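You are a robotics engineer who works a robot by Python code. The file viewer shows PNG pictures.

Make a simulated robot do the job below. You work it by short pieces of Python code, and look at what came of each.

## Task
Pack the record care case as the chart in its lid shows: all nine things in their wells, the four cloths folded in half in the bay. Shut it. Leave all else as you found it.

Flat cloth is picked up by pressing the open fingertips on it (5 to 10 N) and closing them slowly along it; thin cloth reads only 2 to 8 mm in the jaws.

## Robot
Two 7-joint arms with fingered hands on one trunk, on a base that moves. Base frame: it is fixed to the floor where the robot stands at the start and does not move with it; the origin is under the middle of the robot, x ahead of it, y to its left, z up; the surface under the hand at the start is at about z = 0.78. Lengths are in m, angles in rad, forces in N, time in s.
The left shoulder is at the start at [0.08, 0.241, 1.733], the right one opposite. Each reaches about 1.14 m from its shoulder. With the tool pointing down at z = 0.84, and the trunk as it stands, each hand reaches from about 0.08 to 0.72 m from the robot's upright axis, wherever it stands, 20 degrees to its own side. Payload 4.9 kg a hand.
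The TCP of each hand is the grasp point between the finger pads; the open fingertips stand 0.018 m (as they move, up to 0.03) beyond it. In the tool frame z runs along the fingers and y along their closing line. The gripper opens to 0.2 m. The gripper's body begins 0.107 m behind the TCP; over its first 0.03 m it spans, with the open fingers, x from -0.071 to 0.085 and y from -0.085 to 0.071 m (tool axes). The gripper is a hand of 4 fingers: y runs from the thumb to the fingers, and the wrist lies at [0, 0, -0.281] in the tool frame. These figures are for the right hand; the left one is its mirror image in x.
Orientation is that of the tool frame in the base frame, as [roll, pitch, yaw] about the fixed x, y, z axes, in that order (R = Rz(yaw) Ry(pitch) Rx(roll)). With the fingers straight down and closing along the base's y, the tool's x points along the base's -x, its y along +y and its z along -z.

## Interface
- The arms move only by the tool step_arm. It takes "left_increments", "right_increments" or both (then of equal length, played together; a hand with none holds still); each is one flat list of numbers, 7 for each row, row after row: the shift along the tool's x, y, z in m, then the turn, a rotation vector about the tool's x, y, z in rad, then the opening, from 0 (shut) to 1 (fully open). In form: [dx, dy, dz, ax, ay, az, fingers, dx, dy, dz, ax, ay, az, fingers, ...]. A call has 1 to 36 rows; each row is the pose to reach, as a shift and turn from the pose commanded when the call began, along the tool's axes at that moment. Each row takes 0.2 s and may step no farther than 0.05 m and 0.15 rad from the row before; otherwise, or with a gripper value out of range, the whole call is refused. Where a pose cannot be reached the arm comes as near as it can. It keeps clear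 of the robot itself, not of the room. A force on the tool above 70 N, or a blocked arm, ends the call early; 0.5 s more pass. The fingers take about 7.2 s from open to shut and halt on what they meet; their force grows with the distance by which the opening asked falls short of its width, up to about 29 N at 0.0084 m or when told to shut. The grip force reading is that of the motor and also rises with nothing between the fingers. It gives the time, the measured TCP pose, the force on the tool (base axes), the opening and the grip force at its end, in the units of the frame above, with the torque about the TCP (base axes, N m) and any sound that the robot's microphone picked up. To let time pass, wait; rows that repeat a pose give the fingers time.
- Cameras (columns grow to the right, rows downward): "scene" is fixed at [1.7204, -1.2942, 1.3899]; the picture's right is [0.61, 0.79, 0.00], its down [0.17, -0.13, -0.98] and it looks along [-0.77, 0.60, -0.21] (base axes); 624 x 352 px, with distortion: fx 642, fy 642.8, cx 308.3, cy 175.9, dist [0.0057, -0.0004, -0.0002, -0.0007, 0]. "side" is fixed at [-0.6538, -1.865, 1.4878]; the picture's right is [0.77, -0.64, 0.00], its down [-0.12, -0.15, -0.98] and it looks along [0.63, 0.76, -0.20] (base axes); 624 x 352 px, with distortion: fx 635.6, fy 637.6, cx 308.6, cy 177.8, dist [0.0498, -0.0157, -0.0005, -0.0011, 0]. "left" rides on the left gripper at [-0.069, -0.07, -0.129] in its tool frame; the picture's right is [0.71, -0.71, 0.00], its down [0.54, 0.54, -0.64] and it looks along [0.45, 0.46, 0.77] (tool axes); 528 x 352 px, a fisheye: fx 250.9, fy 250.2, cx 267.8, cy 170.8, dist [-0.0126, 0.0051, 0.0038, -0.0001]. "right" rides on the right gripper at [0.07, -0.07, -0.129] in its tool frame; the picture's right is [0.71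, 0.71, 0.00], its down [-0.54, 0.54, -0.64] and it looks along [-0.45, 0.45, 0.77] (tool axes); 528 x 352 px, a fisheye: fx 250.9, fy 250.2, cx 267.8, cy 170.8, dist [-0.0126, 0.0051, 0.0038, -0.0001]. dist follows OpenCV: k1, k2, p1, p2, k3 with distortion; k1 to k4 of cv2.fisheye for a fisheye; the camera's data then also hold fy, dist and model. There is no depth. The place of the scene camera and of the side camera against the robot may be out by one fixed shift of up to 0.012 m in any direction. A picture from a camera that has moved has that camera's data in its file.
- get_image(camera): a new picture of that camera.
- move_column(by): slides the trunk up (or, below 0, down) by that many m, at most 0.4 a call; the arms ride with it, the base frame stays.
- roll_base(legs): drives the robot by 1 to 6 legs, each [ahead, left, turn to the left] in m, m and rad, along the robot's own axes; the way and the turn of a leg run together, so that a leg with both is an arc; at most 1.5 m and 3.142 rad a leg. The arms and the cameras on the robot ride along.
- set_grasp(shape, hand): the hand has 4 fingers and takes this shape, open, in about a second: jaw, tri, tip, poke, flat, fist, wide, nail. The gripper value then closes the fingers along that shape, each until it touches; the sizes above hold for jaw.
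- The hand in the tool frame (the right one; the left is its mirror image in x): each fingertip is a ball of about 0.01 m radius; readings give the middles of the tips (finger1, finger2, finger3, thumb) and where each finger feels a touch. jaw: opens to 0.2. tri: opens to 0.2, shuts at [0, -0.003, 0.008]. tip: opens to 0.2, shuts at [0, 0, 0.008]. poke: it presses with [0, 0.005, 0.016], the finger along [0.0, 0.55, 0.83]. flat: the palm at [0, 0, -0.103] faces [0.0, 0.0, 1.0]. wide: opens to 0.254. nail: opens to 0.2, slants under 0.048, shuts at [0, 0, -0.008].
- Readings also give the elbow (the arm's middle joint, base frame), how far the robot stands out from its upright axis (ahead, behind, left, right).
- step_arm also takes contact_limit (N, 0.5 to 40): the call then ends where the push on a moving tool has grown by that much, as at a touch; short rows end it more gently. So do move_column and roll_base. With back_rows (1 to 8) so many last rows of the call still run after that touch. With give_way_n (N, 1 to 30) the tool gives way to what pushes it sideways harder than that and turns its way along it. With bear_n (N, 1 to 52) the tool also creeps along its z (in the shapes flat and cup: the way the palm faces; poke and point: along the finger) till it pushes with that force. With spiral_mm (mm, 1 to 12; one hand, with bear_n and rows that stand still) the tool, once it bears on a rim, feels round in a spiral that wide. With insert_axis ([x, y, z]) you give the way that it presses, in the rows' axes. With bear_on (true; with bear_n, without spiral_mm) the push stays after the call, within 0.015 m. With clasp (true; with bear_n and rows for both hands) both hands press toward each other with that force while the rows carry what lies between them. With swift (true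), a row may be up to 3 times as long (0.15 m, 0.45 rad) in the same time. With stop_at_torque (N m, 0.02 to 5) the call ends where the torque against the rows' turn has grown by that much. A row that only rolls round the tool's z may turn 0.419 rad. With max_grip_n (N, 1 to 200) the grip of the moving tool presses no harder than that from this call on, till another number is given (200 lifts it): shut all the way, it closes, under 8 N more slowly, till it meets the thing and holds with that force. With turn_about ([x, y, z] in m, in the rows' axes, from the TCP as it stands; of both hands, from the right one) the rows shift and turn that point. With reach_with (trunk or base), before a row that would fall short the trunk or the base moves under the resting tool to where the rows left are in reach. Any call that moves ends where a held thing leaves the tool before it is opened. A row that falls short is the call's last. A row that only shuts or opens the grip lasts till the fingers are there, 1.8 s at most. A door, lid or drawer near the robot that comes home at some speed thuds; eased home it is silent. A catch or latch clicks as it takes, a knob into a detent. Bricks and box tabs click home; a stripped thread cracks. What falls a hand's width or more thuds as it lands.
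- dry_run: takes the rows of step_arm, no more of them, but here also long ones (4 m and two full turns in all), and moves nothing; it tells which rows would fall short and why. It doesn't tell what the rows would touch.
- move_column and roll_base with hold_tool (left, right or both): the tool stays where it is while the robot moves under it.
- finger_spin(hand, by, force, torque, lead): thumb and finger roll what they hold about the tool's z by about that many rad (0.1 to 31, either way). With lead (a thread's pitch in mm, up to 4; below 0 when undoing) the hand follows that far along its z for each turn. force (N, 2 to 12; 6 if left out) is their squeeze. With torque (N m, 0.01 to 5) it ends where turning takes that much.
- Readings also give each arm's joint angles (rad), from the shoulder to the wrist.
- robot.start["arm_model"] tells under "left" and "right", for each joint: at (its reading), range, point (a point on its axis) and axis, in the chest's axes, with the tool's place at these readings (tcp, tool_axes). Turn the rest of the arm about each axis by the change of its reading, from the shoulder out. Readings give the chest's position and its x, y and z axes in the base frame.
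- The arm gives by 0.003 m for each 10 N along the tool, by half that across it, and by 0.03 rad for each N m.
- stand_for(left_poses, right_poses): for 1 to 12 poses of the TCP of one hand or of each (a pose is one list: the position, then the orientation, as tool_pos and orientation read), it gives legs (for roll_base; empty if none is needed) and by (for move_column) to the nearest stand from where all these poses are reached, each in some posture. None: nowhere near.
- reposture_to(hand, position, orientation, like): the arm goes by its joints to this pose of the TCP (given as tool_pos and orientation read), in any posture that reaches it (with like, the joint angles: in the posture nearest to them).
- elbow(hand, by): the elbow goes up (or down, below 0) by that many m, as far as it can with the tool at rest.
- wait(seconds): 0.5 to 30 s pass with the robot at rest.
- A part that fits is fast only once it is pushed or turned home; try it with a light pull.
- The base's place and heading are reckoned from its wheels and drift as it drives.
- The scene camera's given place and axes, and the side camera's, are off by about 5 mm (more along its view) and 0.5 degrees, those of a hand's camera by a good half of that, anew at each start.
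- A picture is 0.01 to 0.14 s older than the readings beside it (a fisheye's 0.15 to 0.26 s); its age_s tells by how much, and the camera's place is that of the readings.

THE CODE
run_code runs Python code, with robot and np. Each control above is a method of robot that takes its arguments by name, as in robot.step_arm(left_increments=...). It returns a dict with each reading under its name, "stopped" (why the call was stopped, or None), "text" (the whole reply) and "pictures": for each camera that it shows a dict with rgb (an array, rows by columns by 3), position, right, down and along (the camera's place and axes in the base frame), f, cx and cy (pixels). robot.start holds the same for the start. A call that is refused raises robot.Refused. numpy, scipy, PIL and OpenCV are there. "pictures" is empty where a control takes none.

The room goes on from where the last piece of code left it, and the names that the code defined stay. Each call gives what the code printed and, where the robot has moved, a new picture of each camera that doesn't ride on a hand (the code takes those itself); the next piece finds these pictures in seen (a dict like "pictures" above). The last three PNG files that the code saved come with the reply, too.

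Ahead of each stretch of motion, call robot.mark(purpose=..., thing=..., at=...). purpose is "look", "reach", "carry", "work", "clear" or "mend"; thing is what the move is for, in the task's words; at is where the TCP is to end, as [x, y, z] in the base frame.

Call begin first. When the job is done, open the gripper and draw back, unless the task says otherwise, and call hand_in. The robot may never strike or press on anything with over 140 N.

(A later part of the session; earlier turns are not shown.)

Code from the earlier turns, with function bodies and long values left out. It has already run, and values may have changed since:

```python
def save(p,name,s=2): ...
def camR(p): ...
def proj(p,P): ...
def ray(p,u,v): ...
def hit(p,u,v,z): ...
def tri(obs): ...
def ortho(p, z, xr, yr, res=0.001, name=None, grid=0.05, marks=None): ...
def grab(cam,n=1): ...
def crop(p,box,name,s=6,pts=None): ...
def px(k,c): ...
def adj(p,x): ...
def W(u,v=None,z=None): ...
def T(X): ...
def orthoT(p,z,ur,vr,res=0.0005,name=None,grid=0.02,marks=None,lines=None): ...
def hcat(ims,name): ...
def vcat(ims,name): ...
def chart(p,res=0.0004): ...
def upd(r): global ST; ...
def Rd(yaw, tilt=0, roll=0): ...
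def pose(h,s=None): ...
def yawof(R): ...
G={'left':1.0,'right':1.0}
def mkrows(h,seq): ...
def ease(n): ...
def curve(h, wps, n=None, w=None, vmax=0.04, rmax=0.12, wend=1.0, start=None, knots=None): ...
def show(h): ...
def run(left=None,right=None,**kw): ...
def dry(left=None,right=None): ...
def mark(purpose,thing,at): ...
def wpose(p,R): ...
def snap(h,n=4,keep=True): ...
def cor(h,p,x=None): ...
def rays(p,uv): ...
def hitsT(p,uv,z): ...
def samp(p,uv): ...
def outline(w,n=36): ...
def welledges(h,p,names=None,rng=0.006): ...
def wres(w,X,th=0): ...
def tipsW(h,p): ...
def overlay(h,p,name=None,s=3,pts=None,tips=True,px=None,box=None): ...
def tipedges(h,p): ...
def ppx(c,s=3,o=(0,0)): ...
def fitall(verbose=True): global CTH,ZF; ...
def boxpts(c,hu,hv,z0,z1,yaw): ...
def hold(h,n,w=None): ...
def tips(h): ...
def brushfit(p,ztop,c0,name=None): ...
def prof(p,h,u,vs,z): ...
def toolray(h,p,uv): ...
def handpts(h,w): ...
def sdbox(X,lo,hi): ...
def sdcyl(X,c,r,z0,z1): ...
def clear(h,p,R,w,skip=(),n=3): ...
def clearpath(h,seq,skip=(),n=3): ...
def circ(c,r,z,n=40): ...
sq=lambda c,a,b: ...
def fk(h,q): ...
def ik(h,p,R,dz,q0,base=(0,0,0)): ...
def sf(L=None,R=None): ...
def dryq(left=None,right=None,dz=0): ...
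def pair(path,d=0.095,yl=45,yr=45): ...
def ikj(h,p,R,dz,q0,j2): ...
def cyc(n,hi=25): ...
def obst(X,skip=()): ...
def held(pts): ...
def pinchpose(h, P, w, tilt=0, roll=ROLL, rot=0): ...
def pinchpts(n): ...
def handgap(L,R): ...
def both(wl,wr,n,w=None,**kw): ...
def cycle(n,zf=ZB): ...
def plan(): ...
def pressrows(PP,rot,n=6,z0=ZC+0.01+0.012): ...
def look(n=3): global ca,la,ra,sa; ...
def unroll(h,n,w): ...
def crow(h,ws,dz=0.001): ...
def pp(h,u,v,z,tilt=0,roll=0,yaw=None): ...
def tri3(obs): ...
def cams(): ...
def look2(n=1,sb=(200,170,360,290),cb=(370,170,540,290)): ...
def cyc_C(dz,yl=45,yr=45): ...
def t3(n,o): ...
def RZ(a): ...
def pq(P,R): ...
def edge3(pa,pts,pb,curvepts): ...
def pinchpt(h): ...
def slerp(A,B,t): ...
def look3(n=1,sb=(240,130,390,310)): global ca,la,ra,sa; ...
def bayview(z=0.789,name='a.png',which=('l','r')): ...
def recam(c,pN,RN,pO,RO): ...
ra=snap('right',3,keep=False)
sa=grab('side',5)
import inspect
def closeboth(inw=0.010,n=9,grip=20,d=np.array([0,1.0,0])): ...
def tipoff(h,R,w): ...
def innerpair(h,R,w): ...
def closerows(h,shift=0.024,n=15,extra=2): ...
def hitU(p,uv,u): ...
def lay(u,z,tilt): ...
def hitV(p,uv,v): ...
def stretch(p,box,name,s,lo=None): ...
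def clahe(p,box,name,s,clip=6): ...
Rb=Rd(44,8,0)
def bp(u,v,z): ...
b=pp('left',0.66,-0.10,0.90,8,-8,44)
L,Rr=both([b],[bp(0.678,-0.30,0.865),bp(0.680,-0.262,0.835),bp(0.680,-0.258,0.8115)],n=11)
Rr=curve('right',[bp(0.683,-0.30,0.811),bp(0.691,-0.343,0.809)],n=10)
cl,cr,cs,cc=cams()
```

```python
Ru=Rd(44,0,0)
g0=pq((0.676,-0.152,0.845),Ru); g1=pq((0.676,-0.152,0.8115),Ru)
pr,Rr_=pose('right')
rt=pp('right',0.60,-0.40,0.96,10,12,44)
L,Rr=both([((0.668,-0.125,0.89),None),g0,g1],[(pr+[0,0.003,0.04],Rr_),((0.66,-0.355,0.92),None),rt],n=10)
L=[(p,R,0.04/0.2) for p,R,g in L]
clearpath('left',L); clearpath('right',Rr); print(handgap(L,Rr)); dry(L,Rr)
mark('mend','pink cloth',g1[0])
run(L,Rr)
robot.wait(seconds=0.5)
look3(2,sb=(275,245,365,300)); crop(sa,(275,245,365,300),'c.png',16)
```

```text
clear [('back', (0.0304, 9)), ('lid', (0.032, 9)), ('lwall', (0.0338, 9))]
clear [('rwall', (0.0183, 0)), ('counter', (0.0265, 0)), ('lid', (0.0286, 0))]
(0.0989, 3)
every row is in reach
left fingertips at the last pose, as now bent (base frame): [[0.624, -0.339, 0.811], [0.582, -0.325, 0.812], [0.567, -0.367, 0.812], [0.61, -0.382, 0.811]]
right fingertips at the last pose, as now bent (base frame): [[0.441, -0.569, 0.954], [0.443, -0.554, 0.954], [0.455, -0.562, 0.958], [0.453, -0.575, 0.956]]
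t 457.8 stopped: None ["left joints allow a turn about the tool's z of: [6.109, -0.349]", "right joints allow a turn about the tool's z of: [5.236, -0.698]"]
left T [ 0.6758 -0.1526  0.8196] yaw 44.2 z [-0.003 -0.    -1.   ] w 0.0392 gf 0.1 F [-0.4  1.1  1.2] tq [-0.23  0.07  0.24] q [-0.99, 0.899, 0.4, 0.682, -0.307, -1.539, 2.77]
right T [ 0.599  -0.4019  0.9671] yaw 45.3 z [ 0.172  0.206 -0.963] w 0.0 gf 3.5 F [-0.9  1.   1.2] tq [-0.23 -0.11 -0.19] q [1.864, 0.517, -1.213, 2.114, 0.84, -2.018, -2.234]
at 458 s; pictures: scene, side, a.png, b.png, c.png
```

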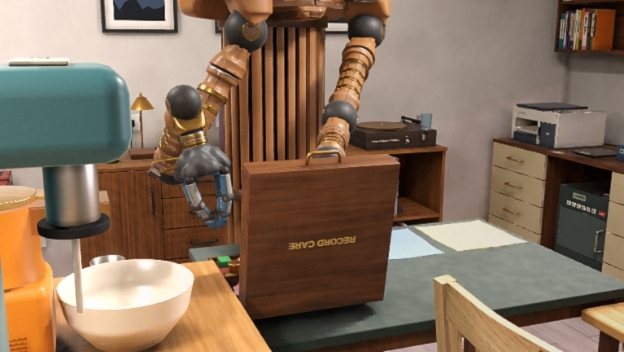

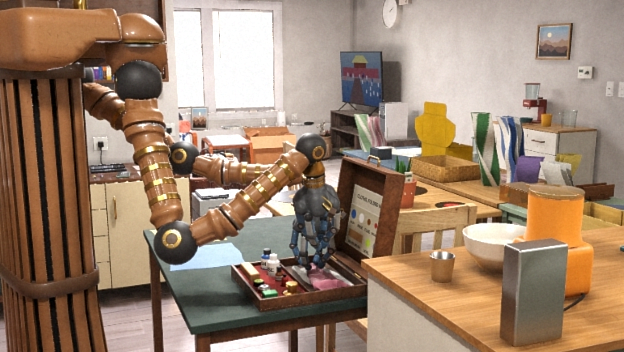

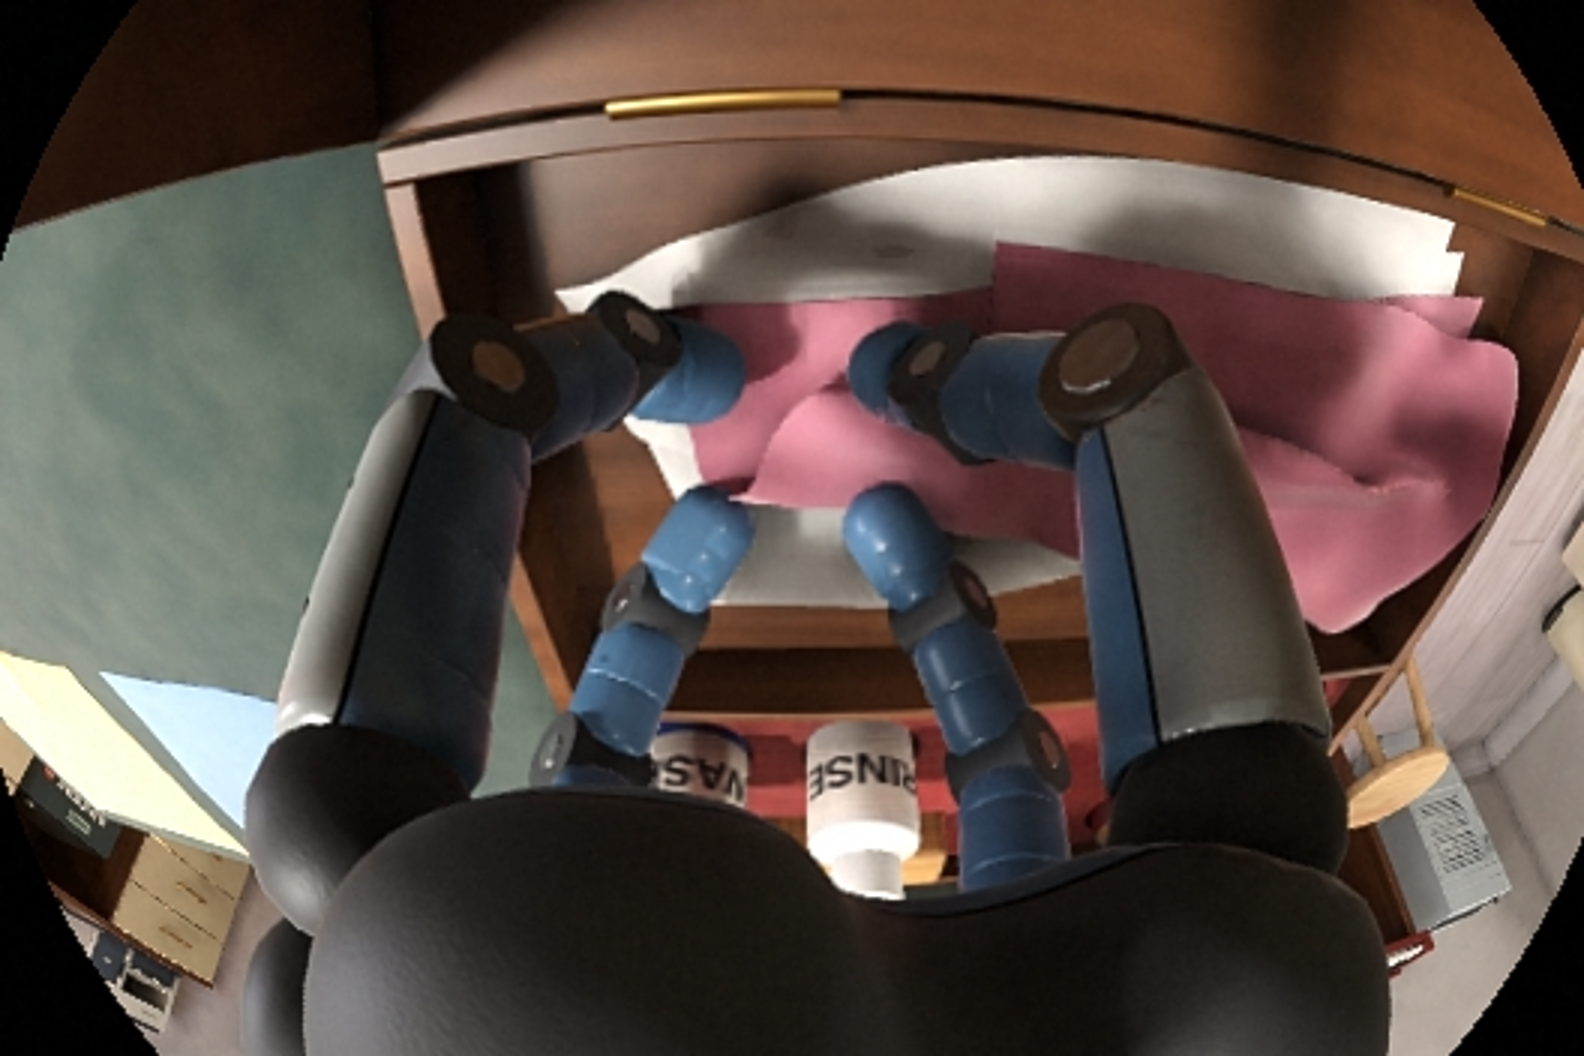

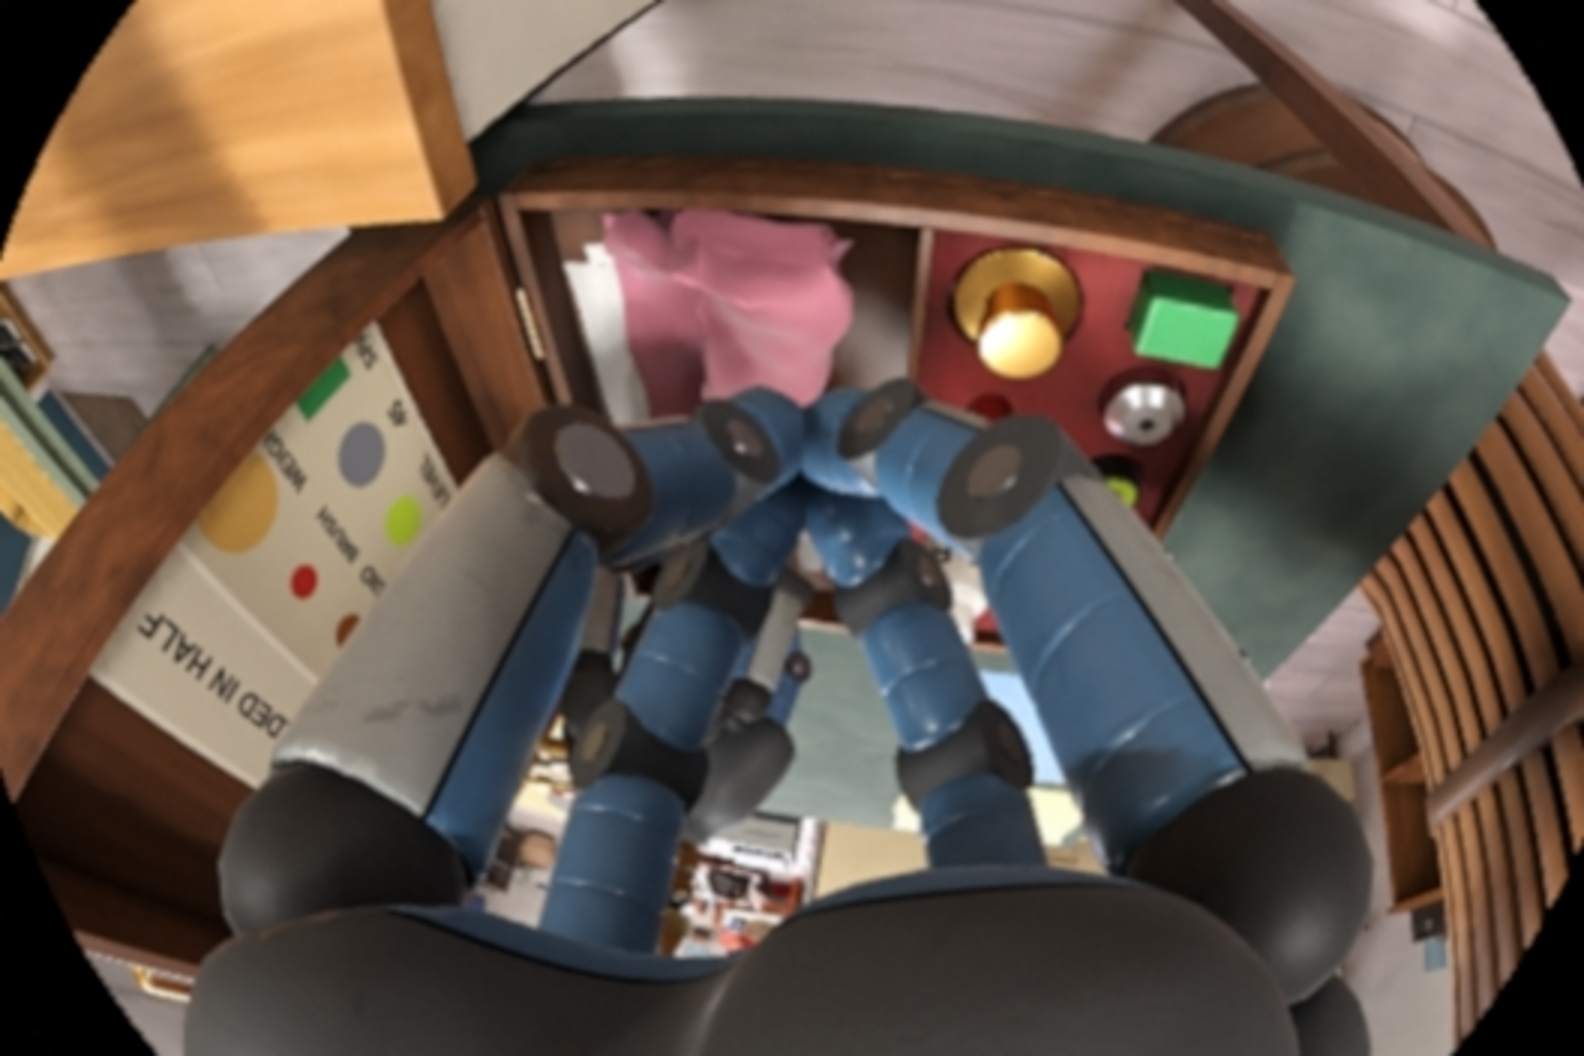

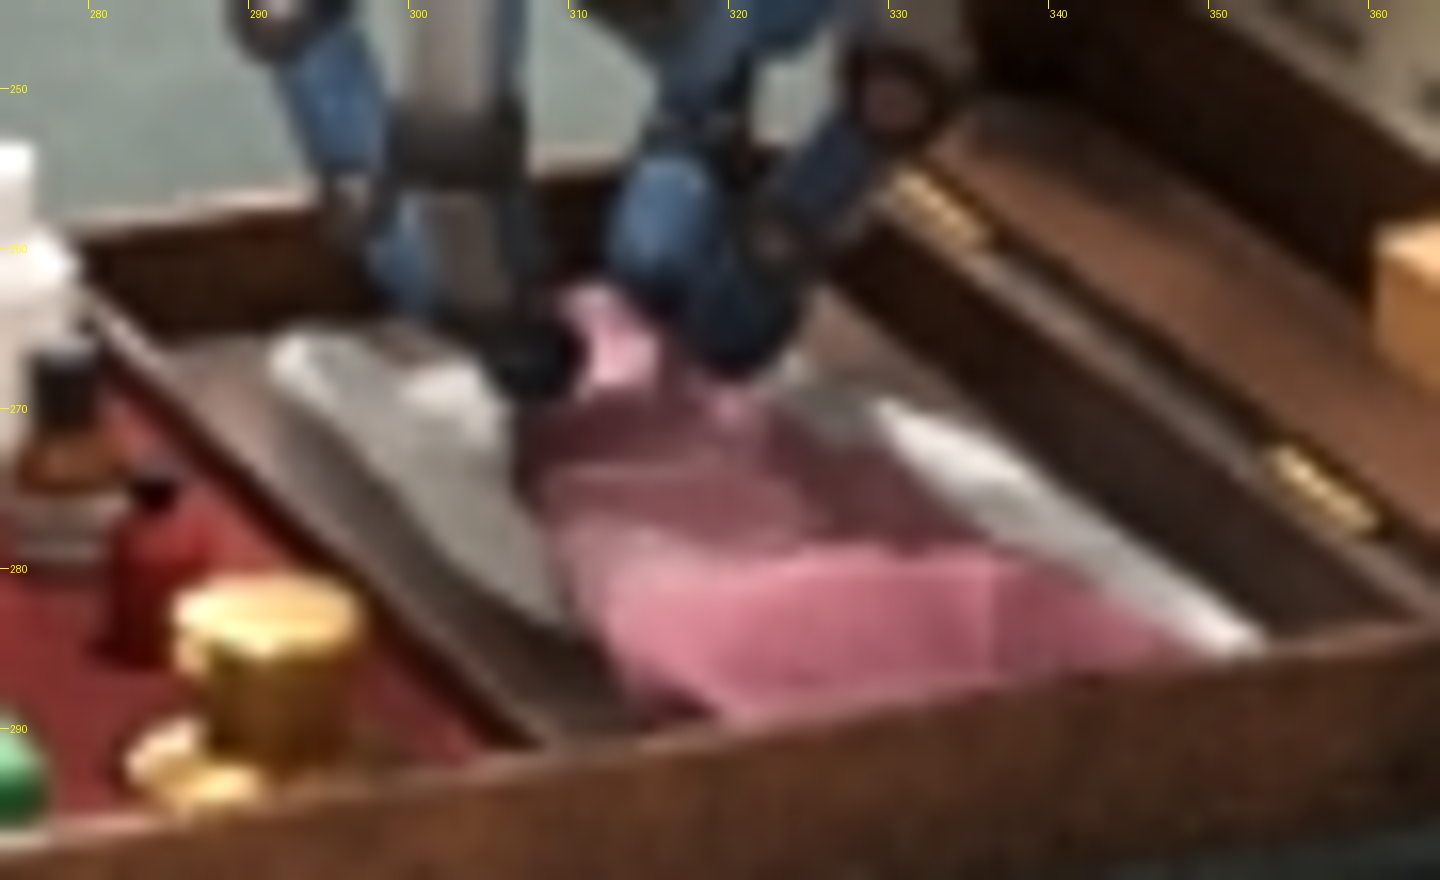

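```python
pl,Rl=pose('left')
run([(pl-[0,0,0.0025],Rl,G['left'])]+[(pl-[0,0,0.0025],Rl,0.0)]*2,None,max_grip_n=10)
print(tips('left').round(4))
pl,Rl=pose('left')
run(curve('left',[(pl+[0,-0.012,0.05],Rl)],n=6),None)
robot.wait(seconds=0.5)
look3(1,sb=(265,215,375,300)); crop(sa,(265,215,375,300),'c.png',12)
```

```text
t 461.4 stopped: None ["left joints allow a turn about the tool's z of: [6.109, -0.349]"]
left T [ 0.6766 -0.1527  0.8179] yaw 44.1 z [-0.003 -0.001 -1.   ] w 0.0 gf 9.8 F [0.1 0.6 3.3] tq [-0.09  0.    0.12] q [-0.986, 0.904, 0.4, 0.668, -0.307, -1.531, 2.77]
tips [[-0.0114, 0.0018, 0.0113], [0.0006, 0.0066, 0.0118], [0.0129, -0.0006, 0.0095], [-0.0003, -0.0078, 0.0092]]
[[ 0.6835 -0.1435  0.8066]
 [ 0.6715 -0.1484  0.8061]
 [ 0.6677 -0.1621  0.8084]
 [ 0.6822 -0.1581  0.8087]]
t 463.6 stopped: None ["left joints allow a turn about the tool's z of: [6.109, -0.349]"]
left T [ 0.6756 -0.1642  0.867 ] yaw 44.1 z [-0.001 -0.002 -1.   ] w 0.0 gf 2.7 F [-2.3  0.2  0. ] tq [ 0.01 -0.31 -0.01] q [-1.016, 0.911, 0.396, 0.777, -0.307, -1.642, 2.77]
at 467 s; pictures: scene, side, a.png, b.png, c.png
```

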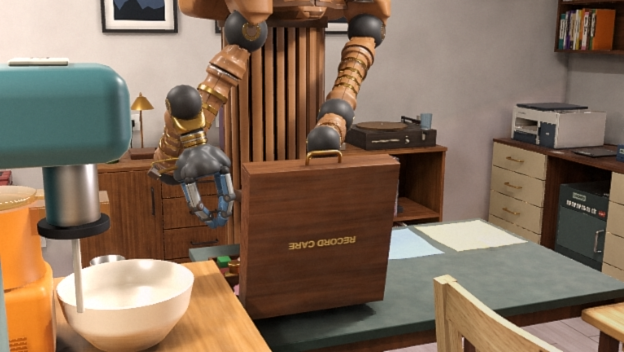

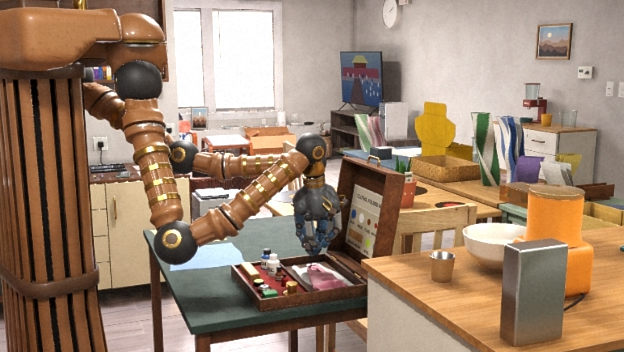

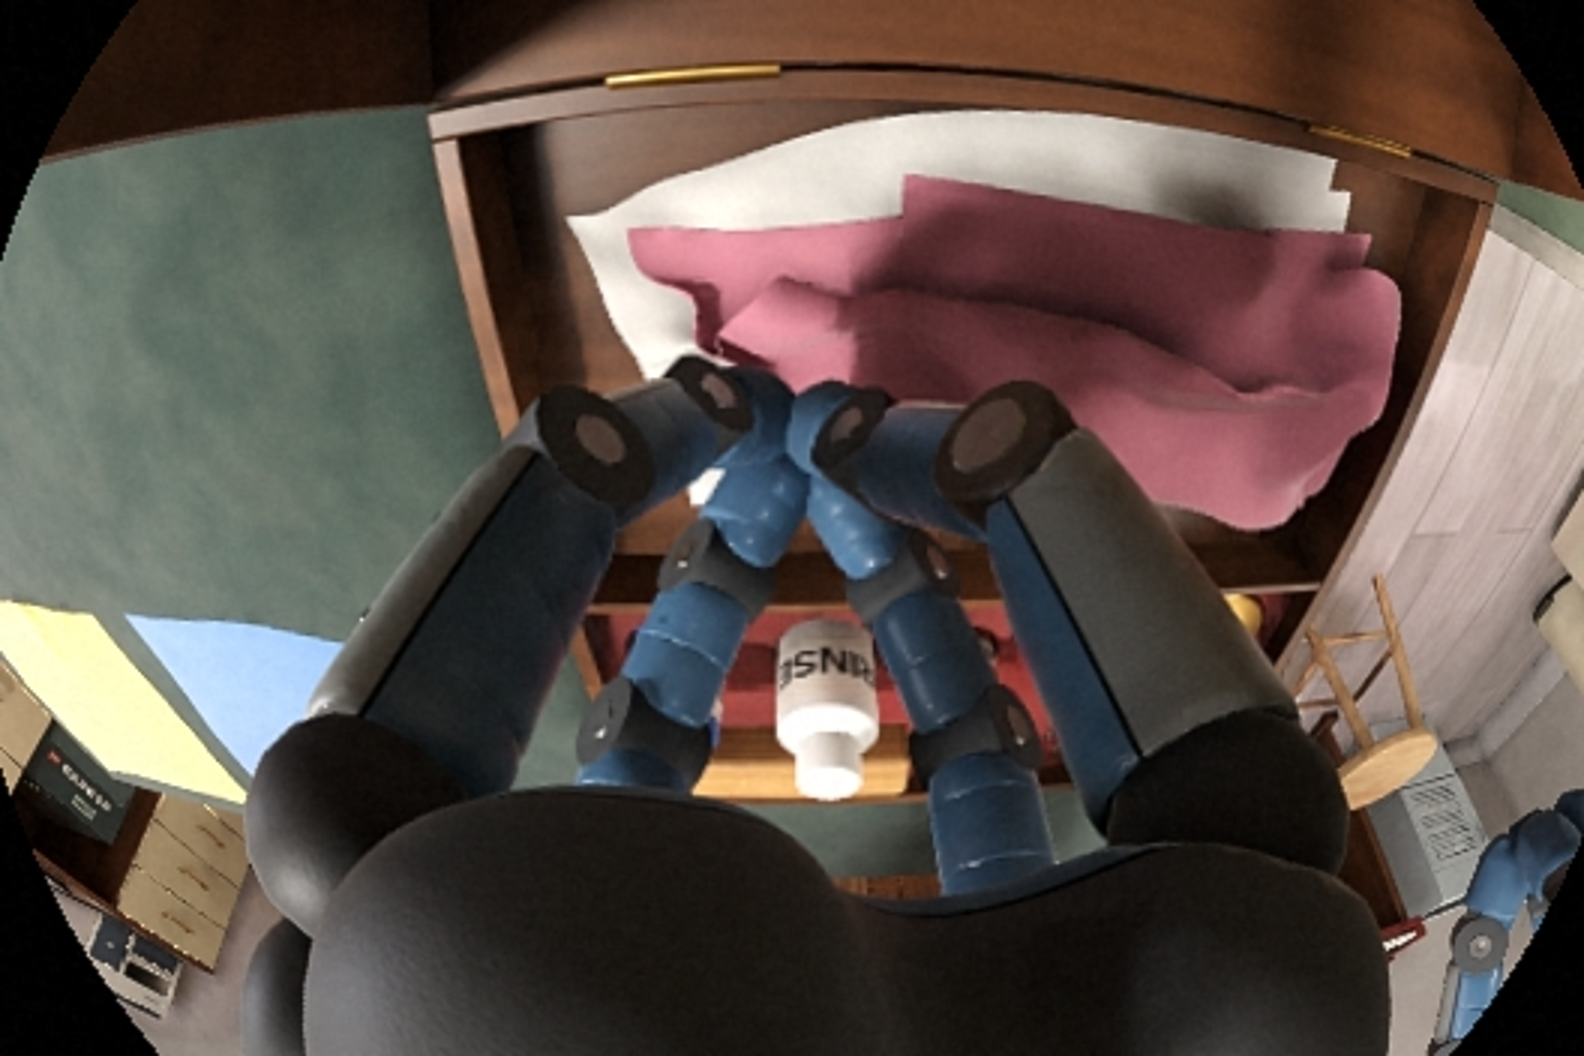

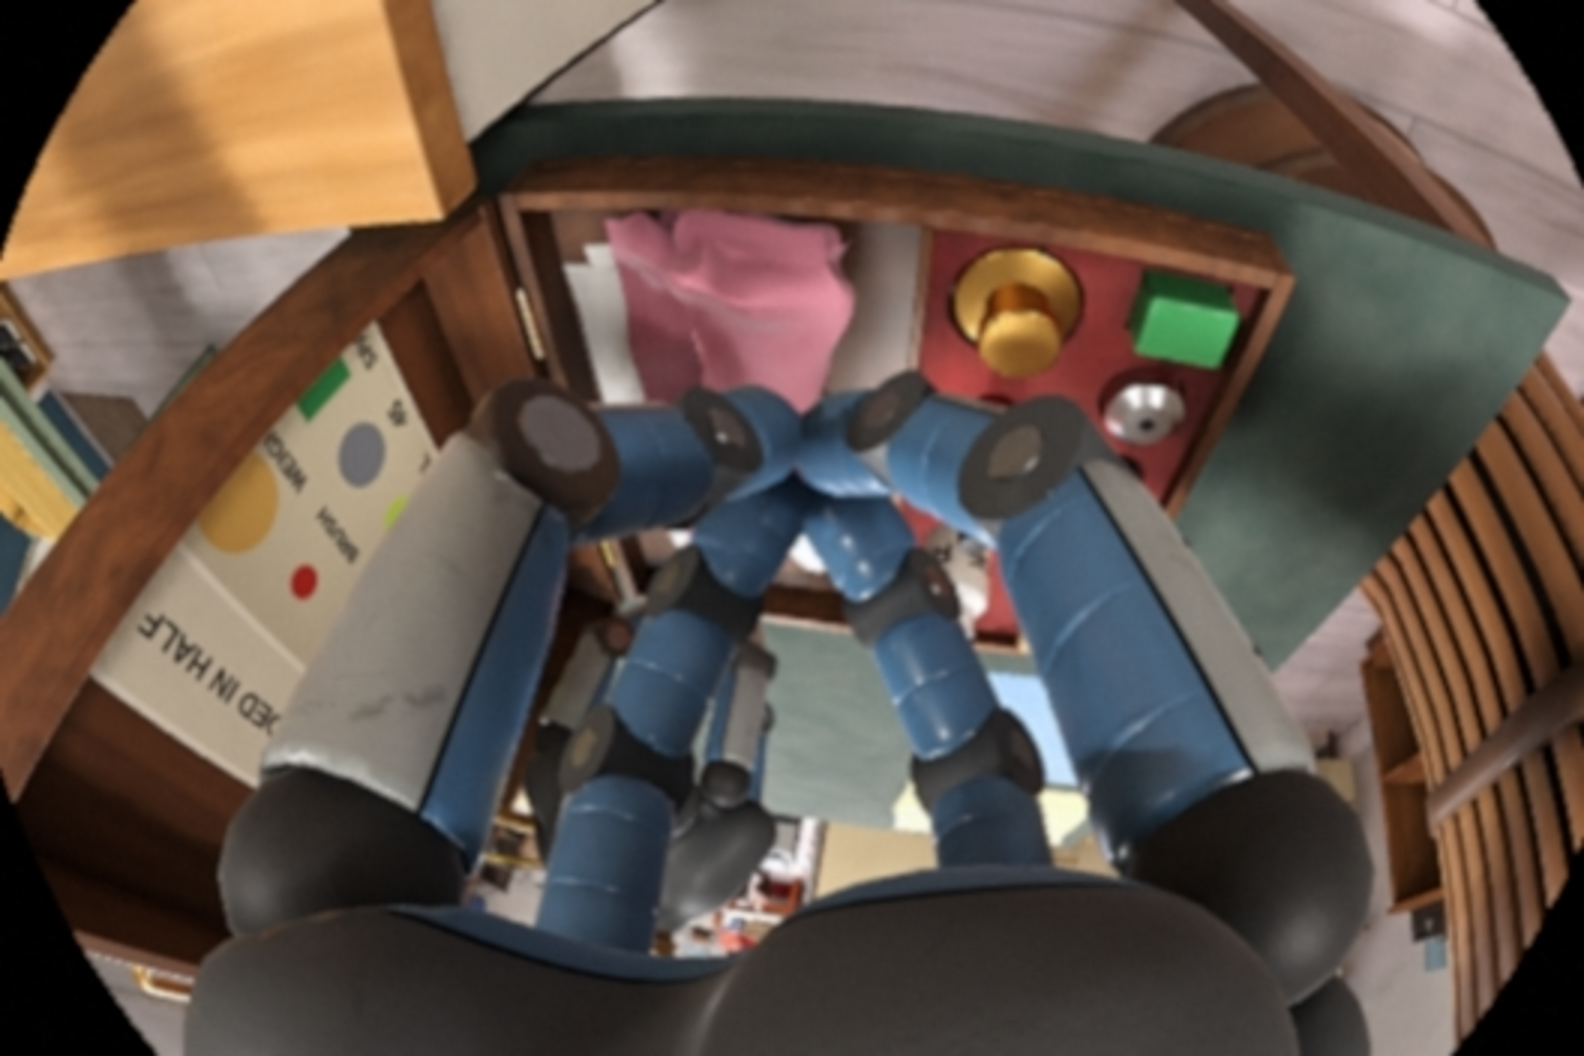

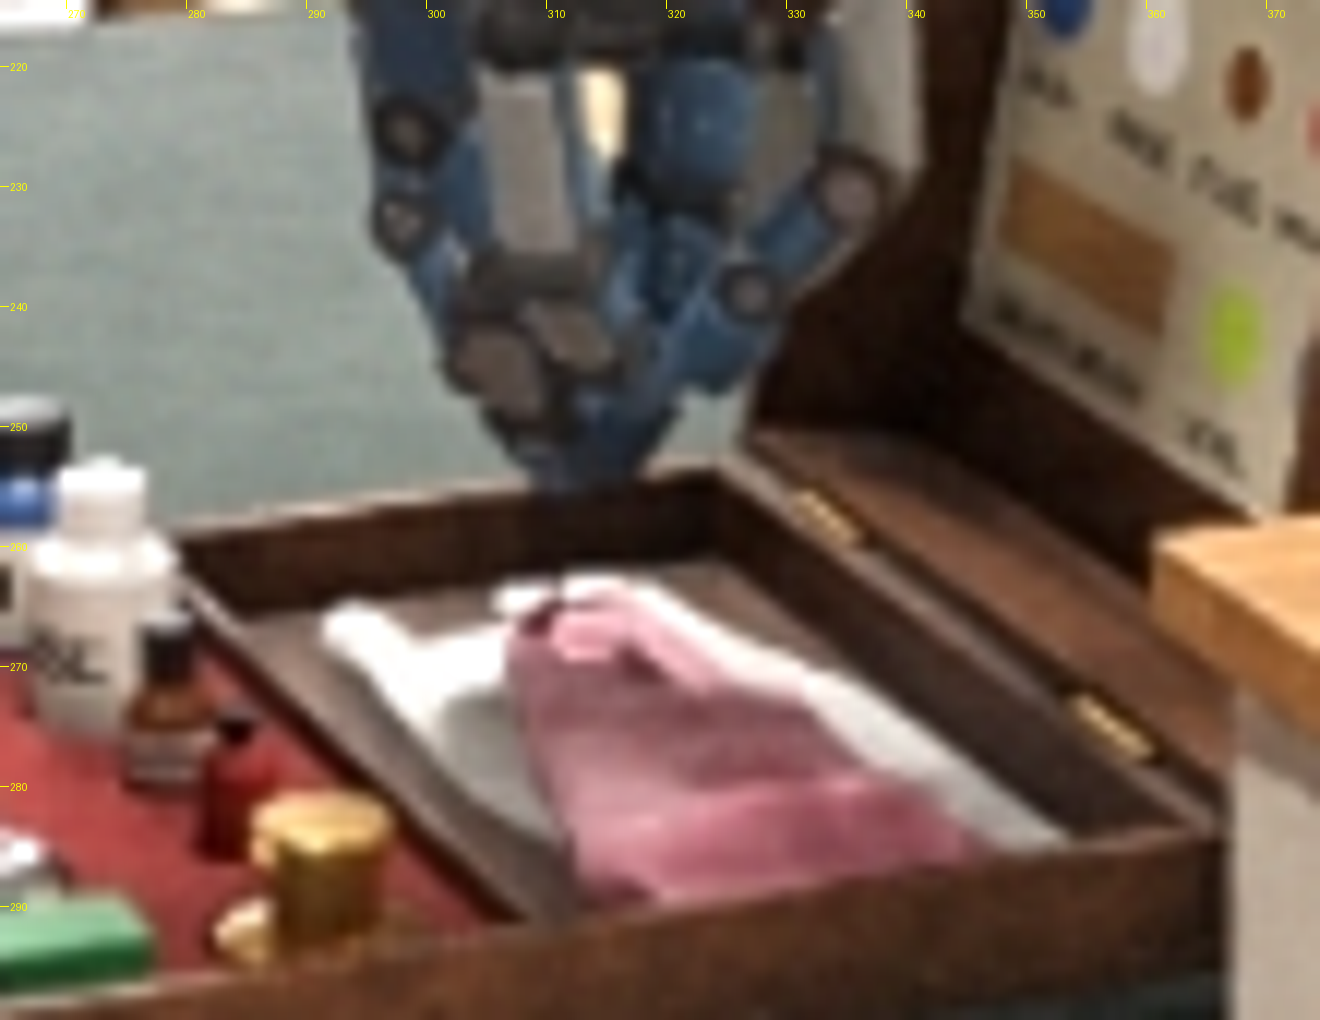

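```python
look3(3,sb=(275,245,365,300)); cl,cr,cs,cc=cams()
bayview(0.803,'a.png')
def pairoff(R,w,side):
    r=w/2+0.01
    X=np.array([[r,0,0.008],[0,r,0.008],[-r,0,0.008],[0,-r,0.008]])@R.T
    k=np.argsort(X[:,1]); k=k[2:] if side>0 else k[:2]
    return X[k].mean(0)
for roll in(10,14):
    R=Rd(45,0,roll); o=pairoff(R,0.08,-1); t=np.array([0.671,-0.297,0.808])-o
    d=np.array([0,-1.0,0]); z=R[:,2]; d=d-z*(d@z); d/=np.linalg.norm(d)
    print(roll,t.round(4),clear('right',t,R,0.08),clear('right',t+d*0.026,R,0.0),dryq(None,[(t+[0,0,0.05],R),(t,R),(t+d*0.026,R)]))
```

```text
10 [ 0.671  -0.2636  0.822 ] [('back', 0.0235), ('lid', 0.0298), ('counter', 0.0338)] [('counter', 0.0159), ('back', 0.038), ('lid', 0.0415)] every row is in reach
14 [ 0.671  -0.2646  0.8243] [('back', 0.0231), ('counter', 0.0254), ('lid', 0.0292)] [('counter', 0.0106), ('back', 0.0364), ('lid', 0.0398)] every row is in reach
at 478 s; pictures: scene, side, b.png, c.png, a.png
```

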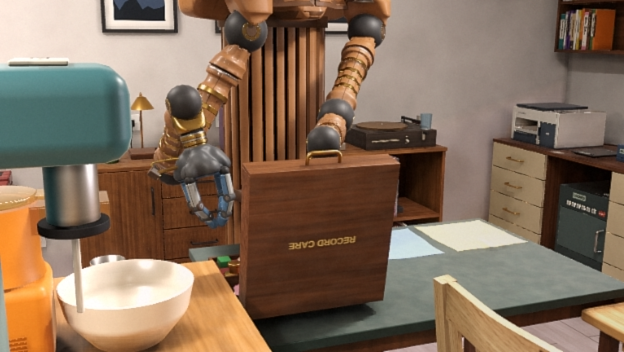

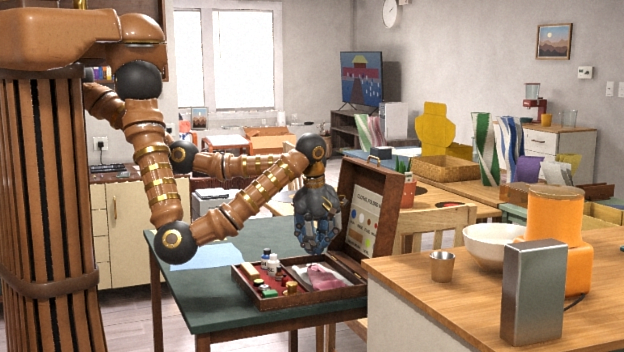

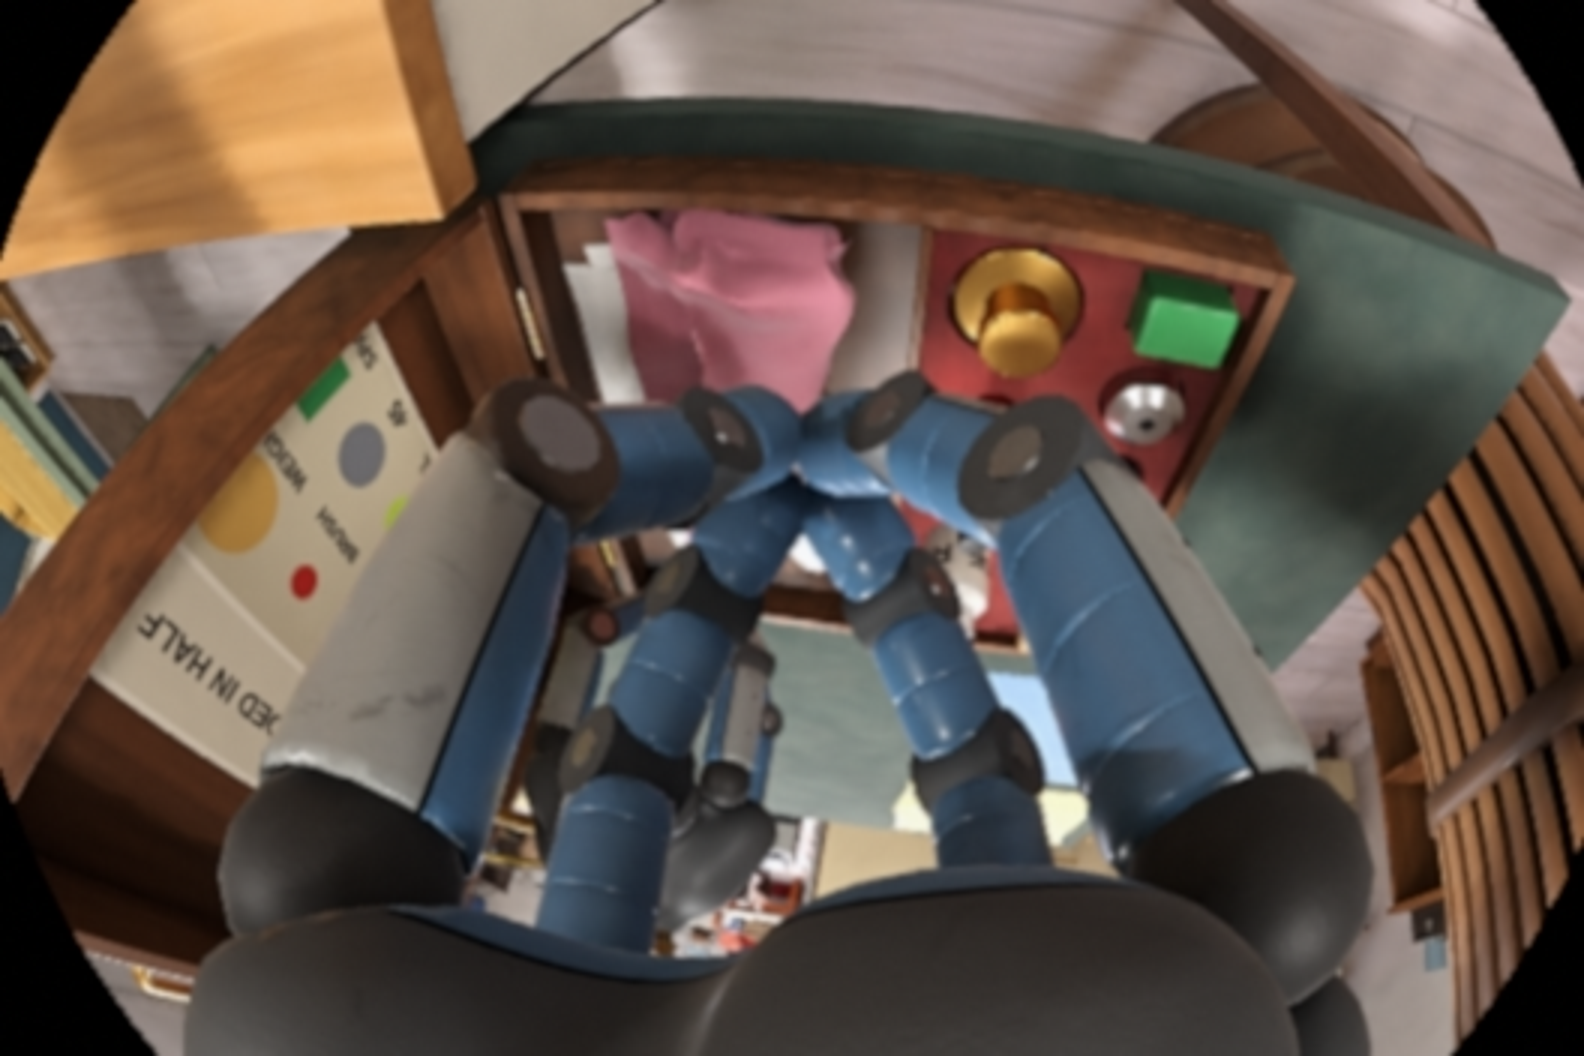

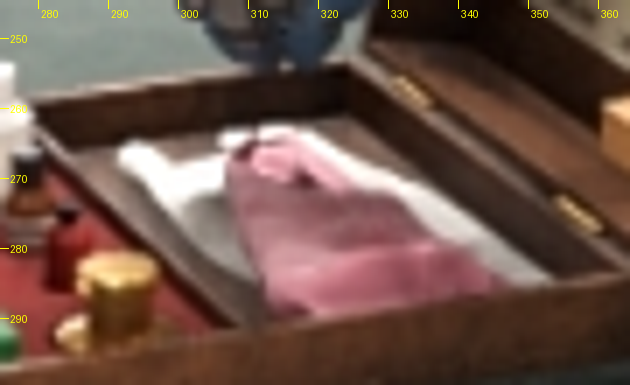

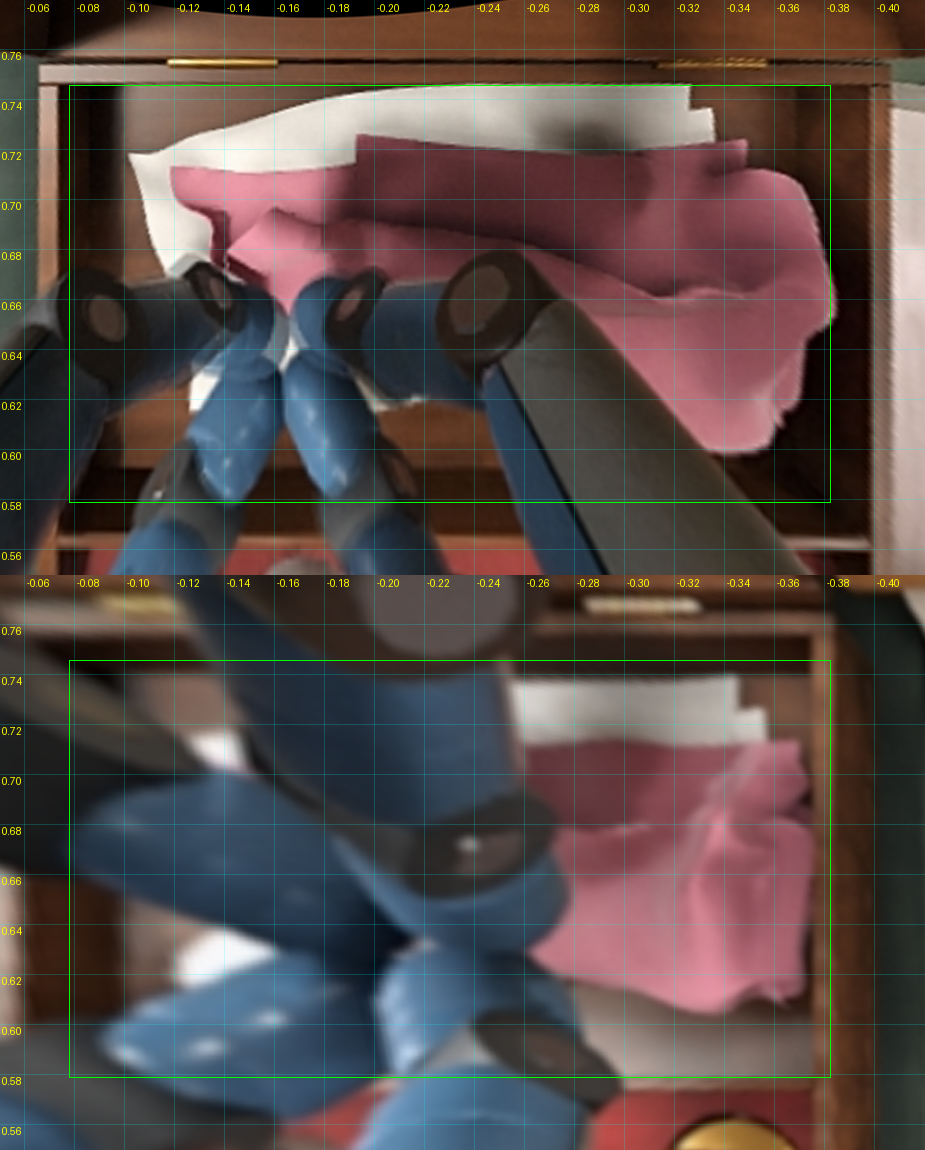

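```python
Rg=Rd(45,0,11); wg=0.083
t=np.array([0.667,-0.297,0.807])-pairoff(Rg,wg,-1)
lt=pp('left',0.64,0.0,0.93,10,-10,44)
L,Rr=both([((0.665,-0.12,0.905),None),lt,(lt[0]+[0,0.02,0.005],lt[1])],[((0.63,-0.34,0.93),None),(t+[0,0,0.05],Rg),(t,Rg)],n=15,knots={'left':[0,0.25,0.7,1],'right':[0,0.35,0.72,1]})
L=[(p,R,0.05/0.2) for p,R,g in L]; Rr=[(p,R,wg/0.2) for p,R,g in Rr]
clearpath('left',L); clearpath('right',Rr); print(len(L),handgap(L,Rr)); dry(L,Rr)
mark('mend','pink cloth',t)
run(L,Rr)
robot.wait(seconds=0.5)
print(tips('right').round(4))
look3(1,sb=(265,215,375,300)); crop(sa,(265,215,375,300),'c.png',12)
```

```text
clear [('lid', (0.0331, 4)), ('back', (0.0589, 0)), ('lwall', (0.0662, 0))]
clear [('back', (0.0258, 14)), ('lid', (0.0322, 14)), ('div', (0.0339, 14))]
15 (0.1212, 1)
every row is in reach
left fingertips at the last pose, as now bent (base frame): [[0.625, -0.175, 0.937], [0.611, -0.167, 0.934], [0.608, -0.183, 0.937], [0.621, -0.191, 0.94]]
right fingertips at the last pose, as now bent (base frame): [[0.543, -0.458, 0.815], [0.548, -0.442, 0.817], [0.563, -0.449, 0.818], [0.559, -0.465, 0.814]]
t 483.8 stopped: None ["left joints allow a turn about the tool's z of: [6.283, -1.222]", "right joints allow a turn about the tool's z of: [5.411, -1.396]"]
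left T [0.6391 0.0216 0.9425] yaw 43.1 z [ 0.168 -0.172 -0.971] w 0.0511 gf 0.1 F [-0.6 -1.6  0.3] tq [ 0.34 -0.26  0.24] q [-0.986, 0.531, 0.506, 1.663, -0.12, -1.927, 2.468]
right T [ 0.6665 -0.2624  0.8225] yaw 44.3 z [ 0.     0.192 -0.981] w 0.0836 gf 0.0 F [-0.9 -0.9  1. ] tq [ 0.18 -0.23 -0.01] q [1.559, 0.569, -1.429, 1.785, 0.766, -1.758, -1.986]
tips [[0.0505, 0.0003, 0.0081], [0.0001, 0.0517, 0.0082], [-0.0508, 0.0005, 0.0075], [-0.0003, -0.051, 0.0084]]
[[ 0.6305 -0.2955  0.8077]
 [ 0.63   -0.2249  0.8215]
 [ 0.7022 -0.2255  0.8221]
 [ 0.7027 -0.2961  0.8074]]
at 484 s; pictures: scene, side, a.png, b.png, c.png
```

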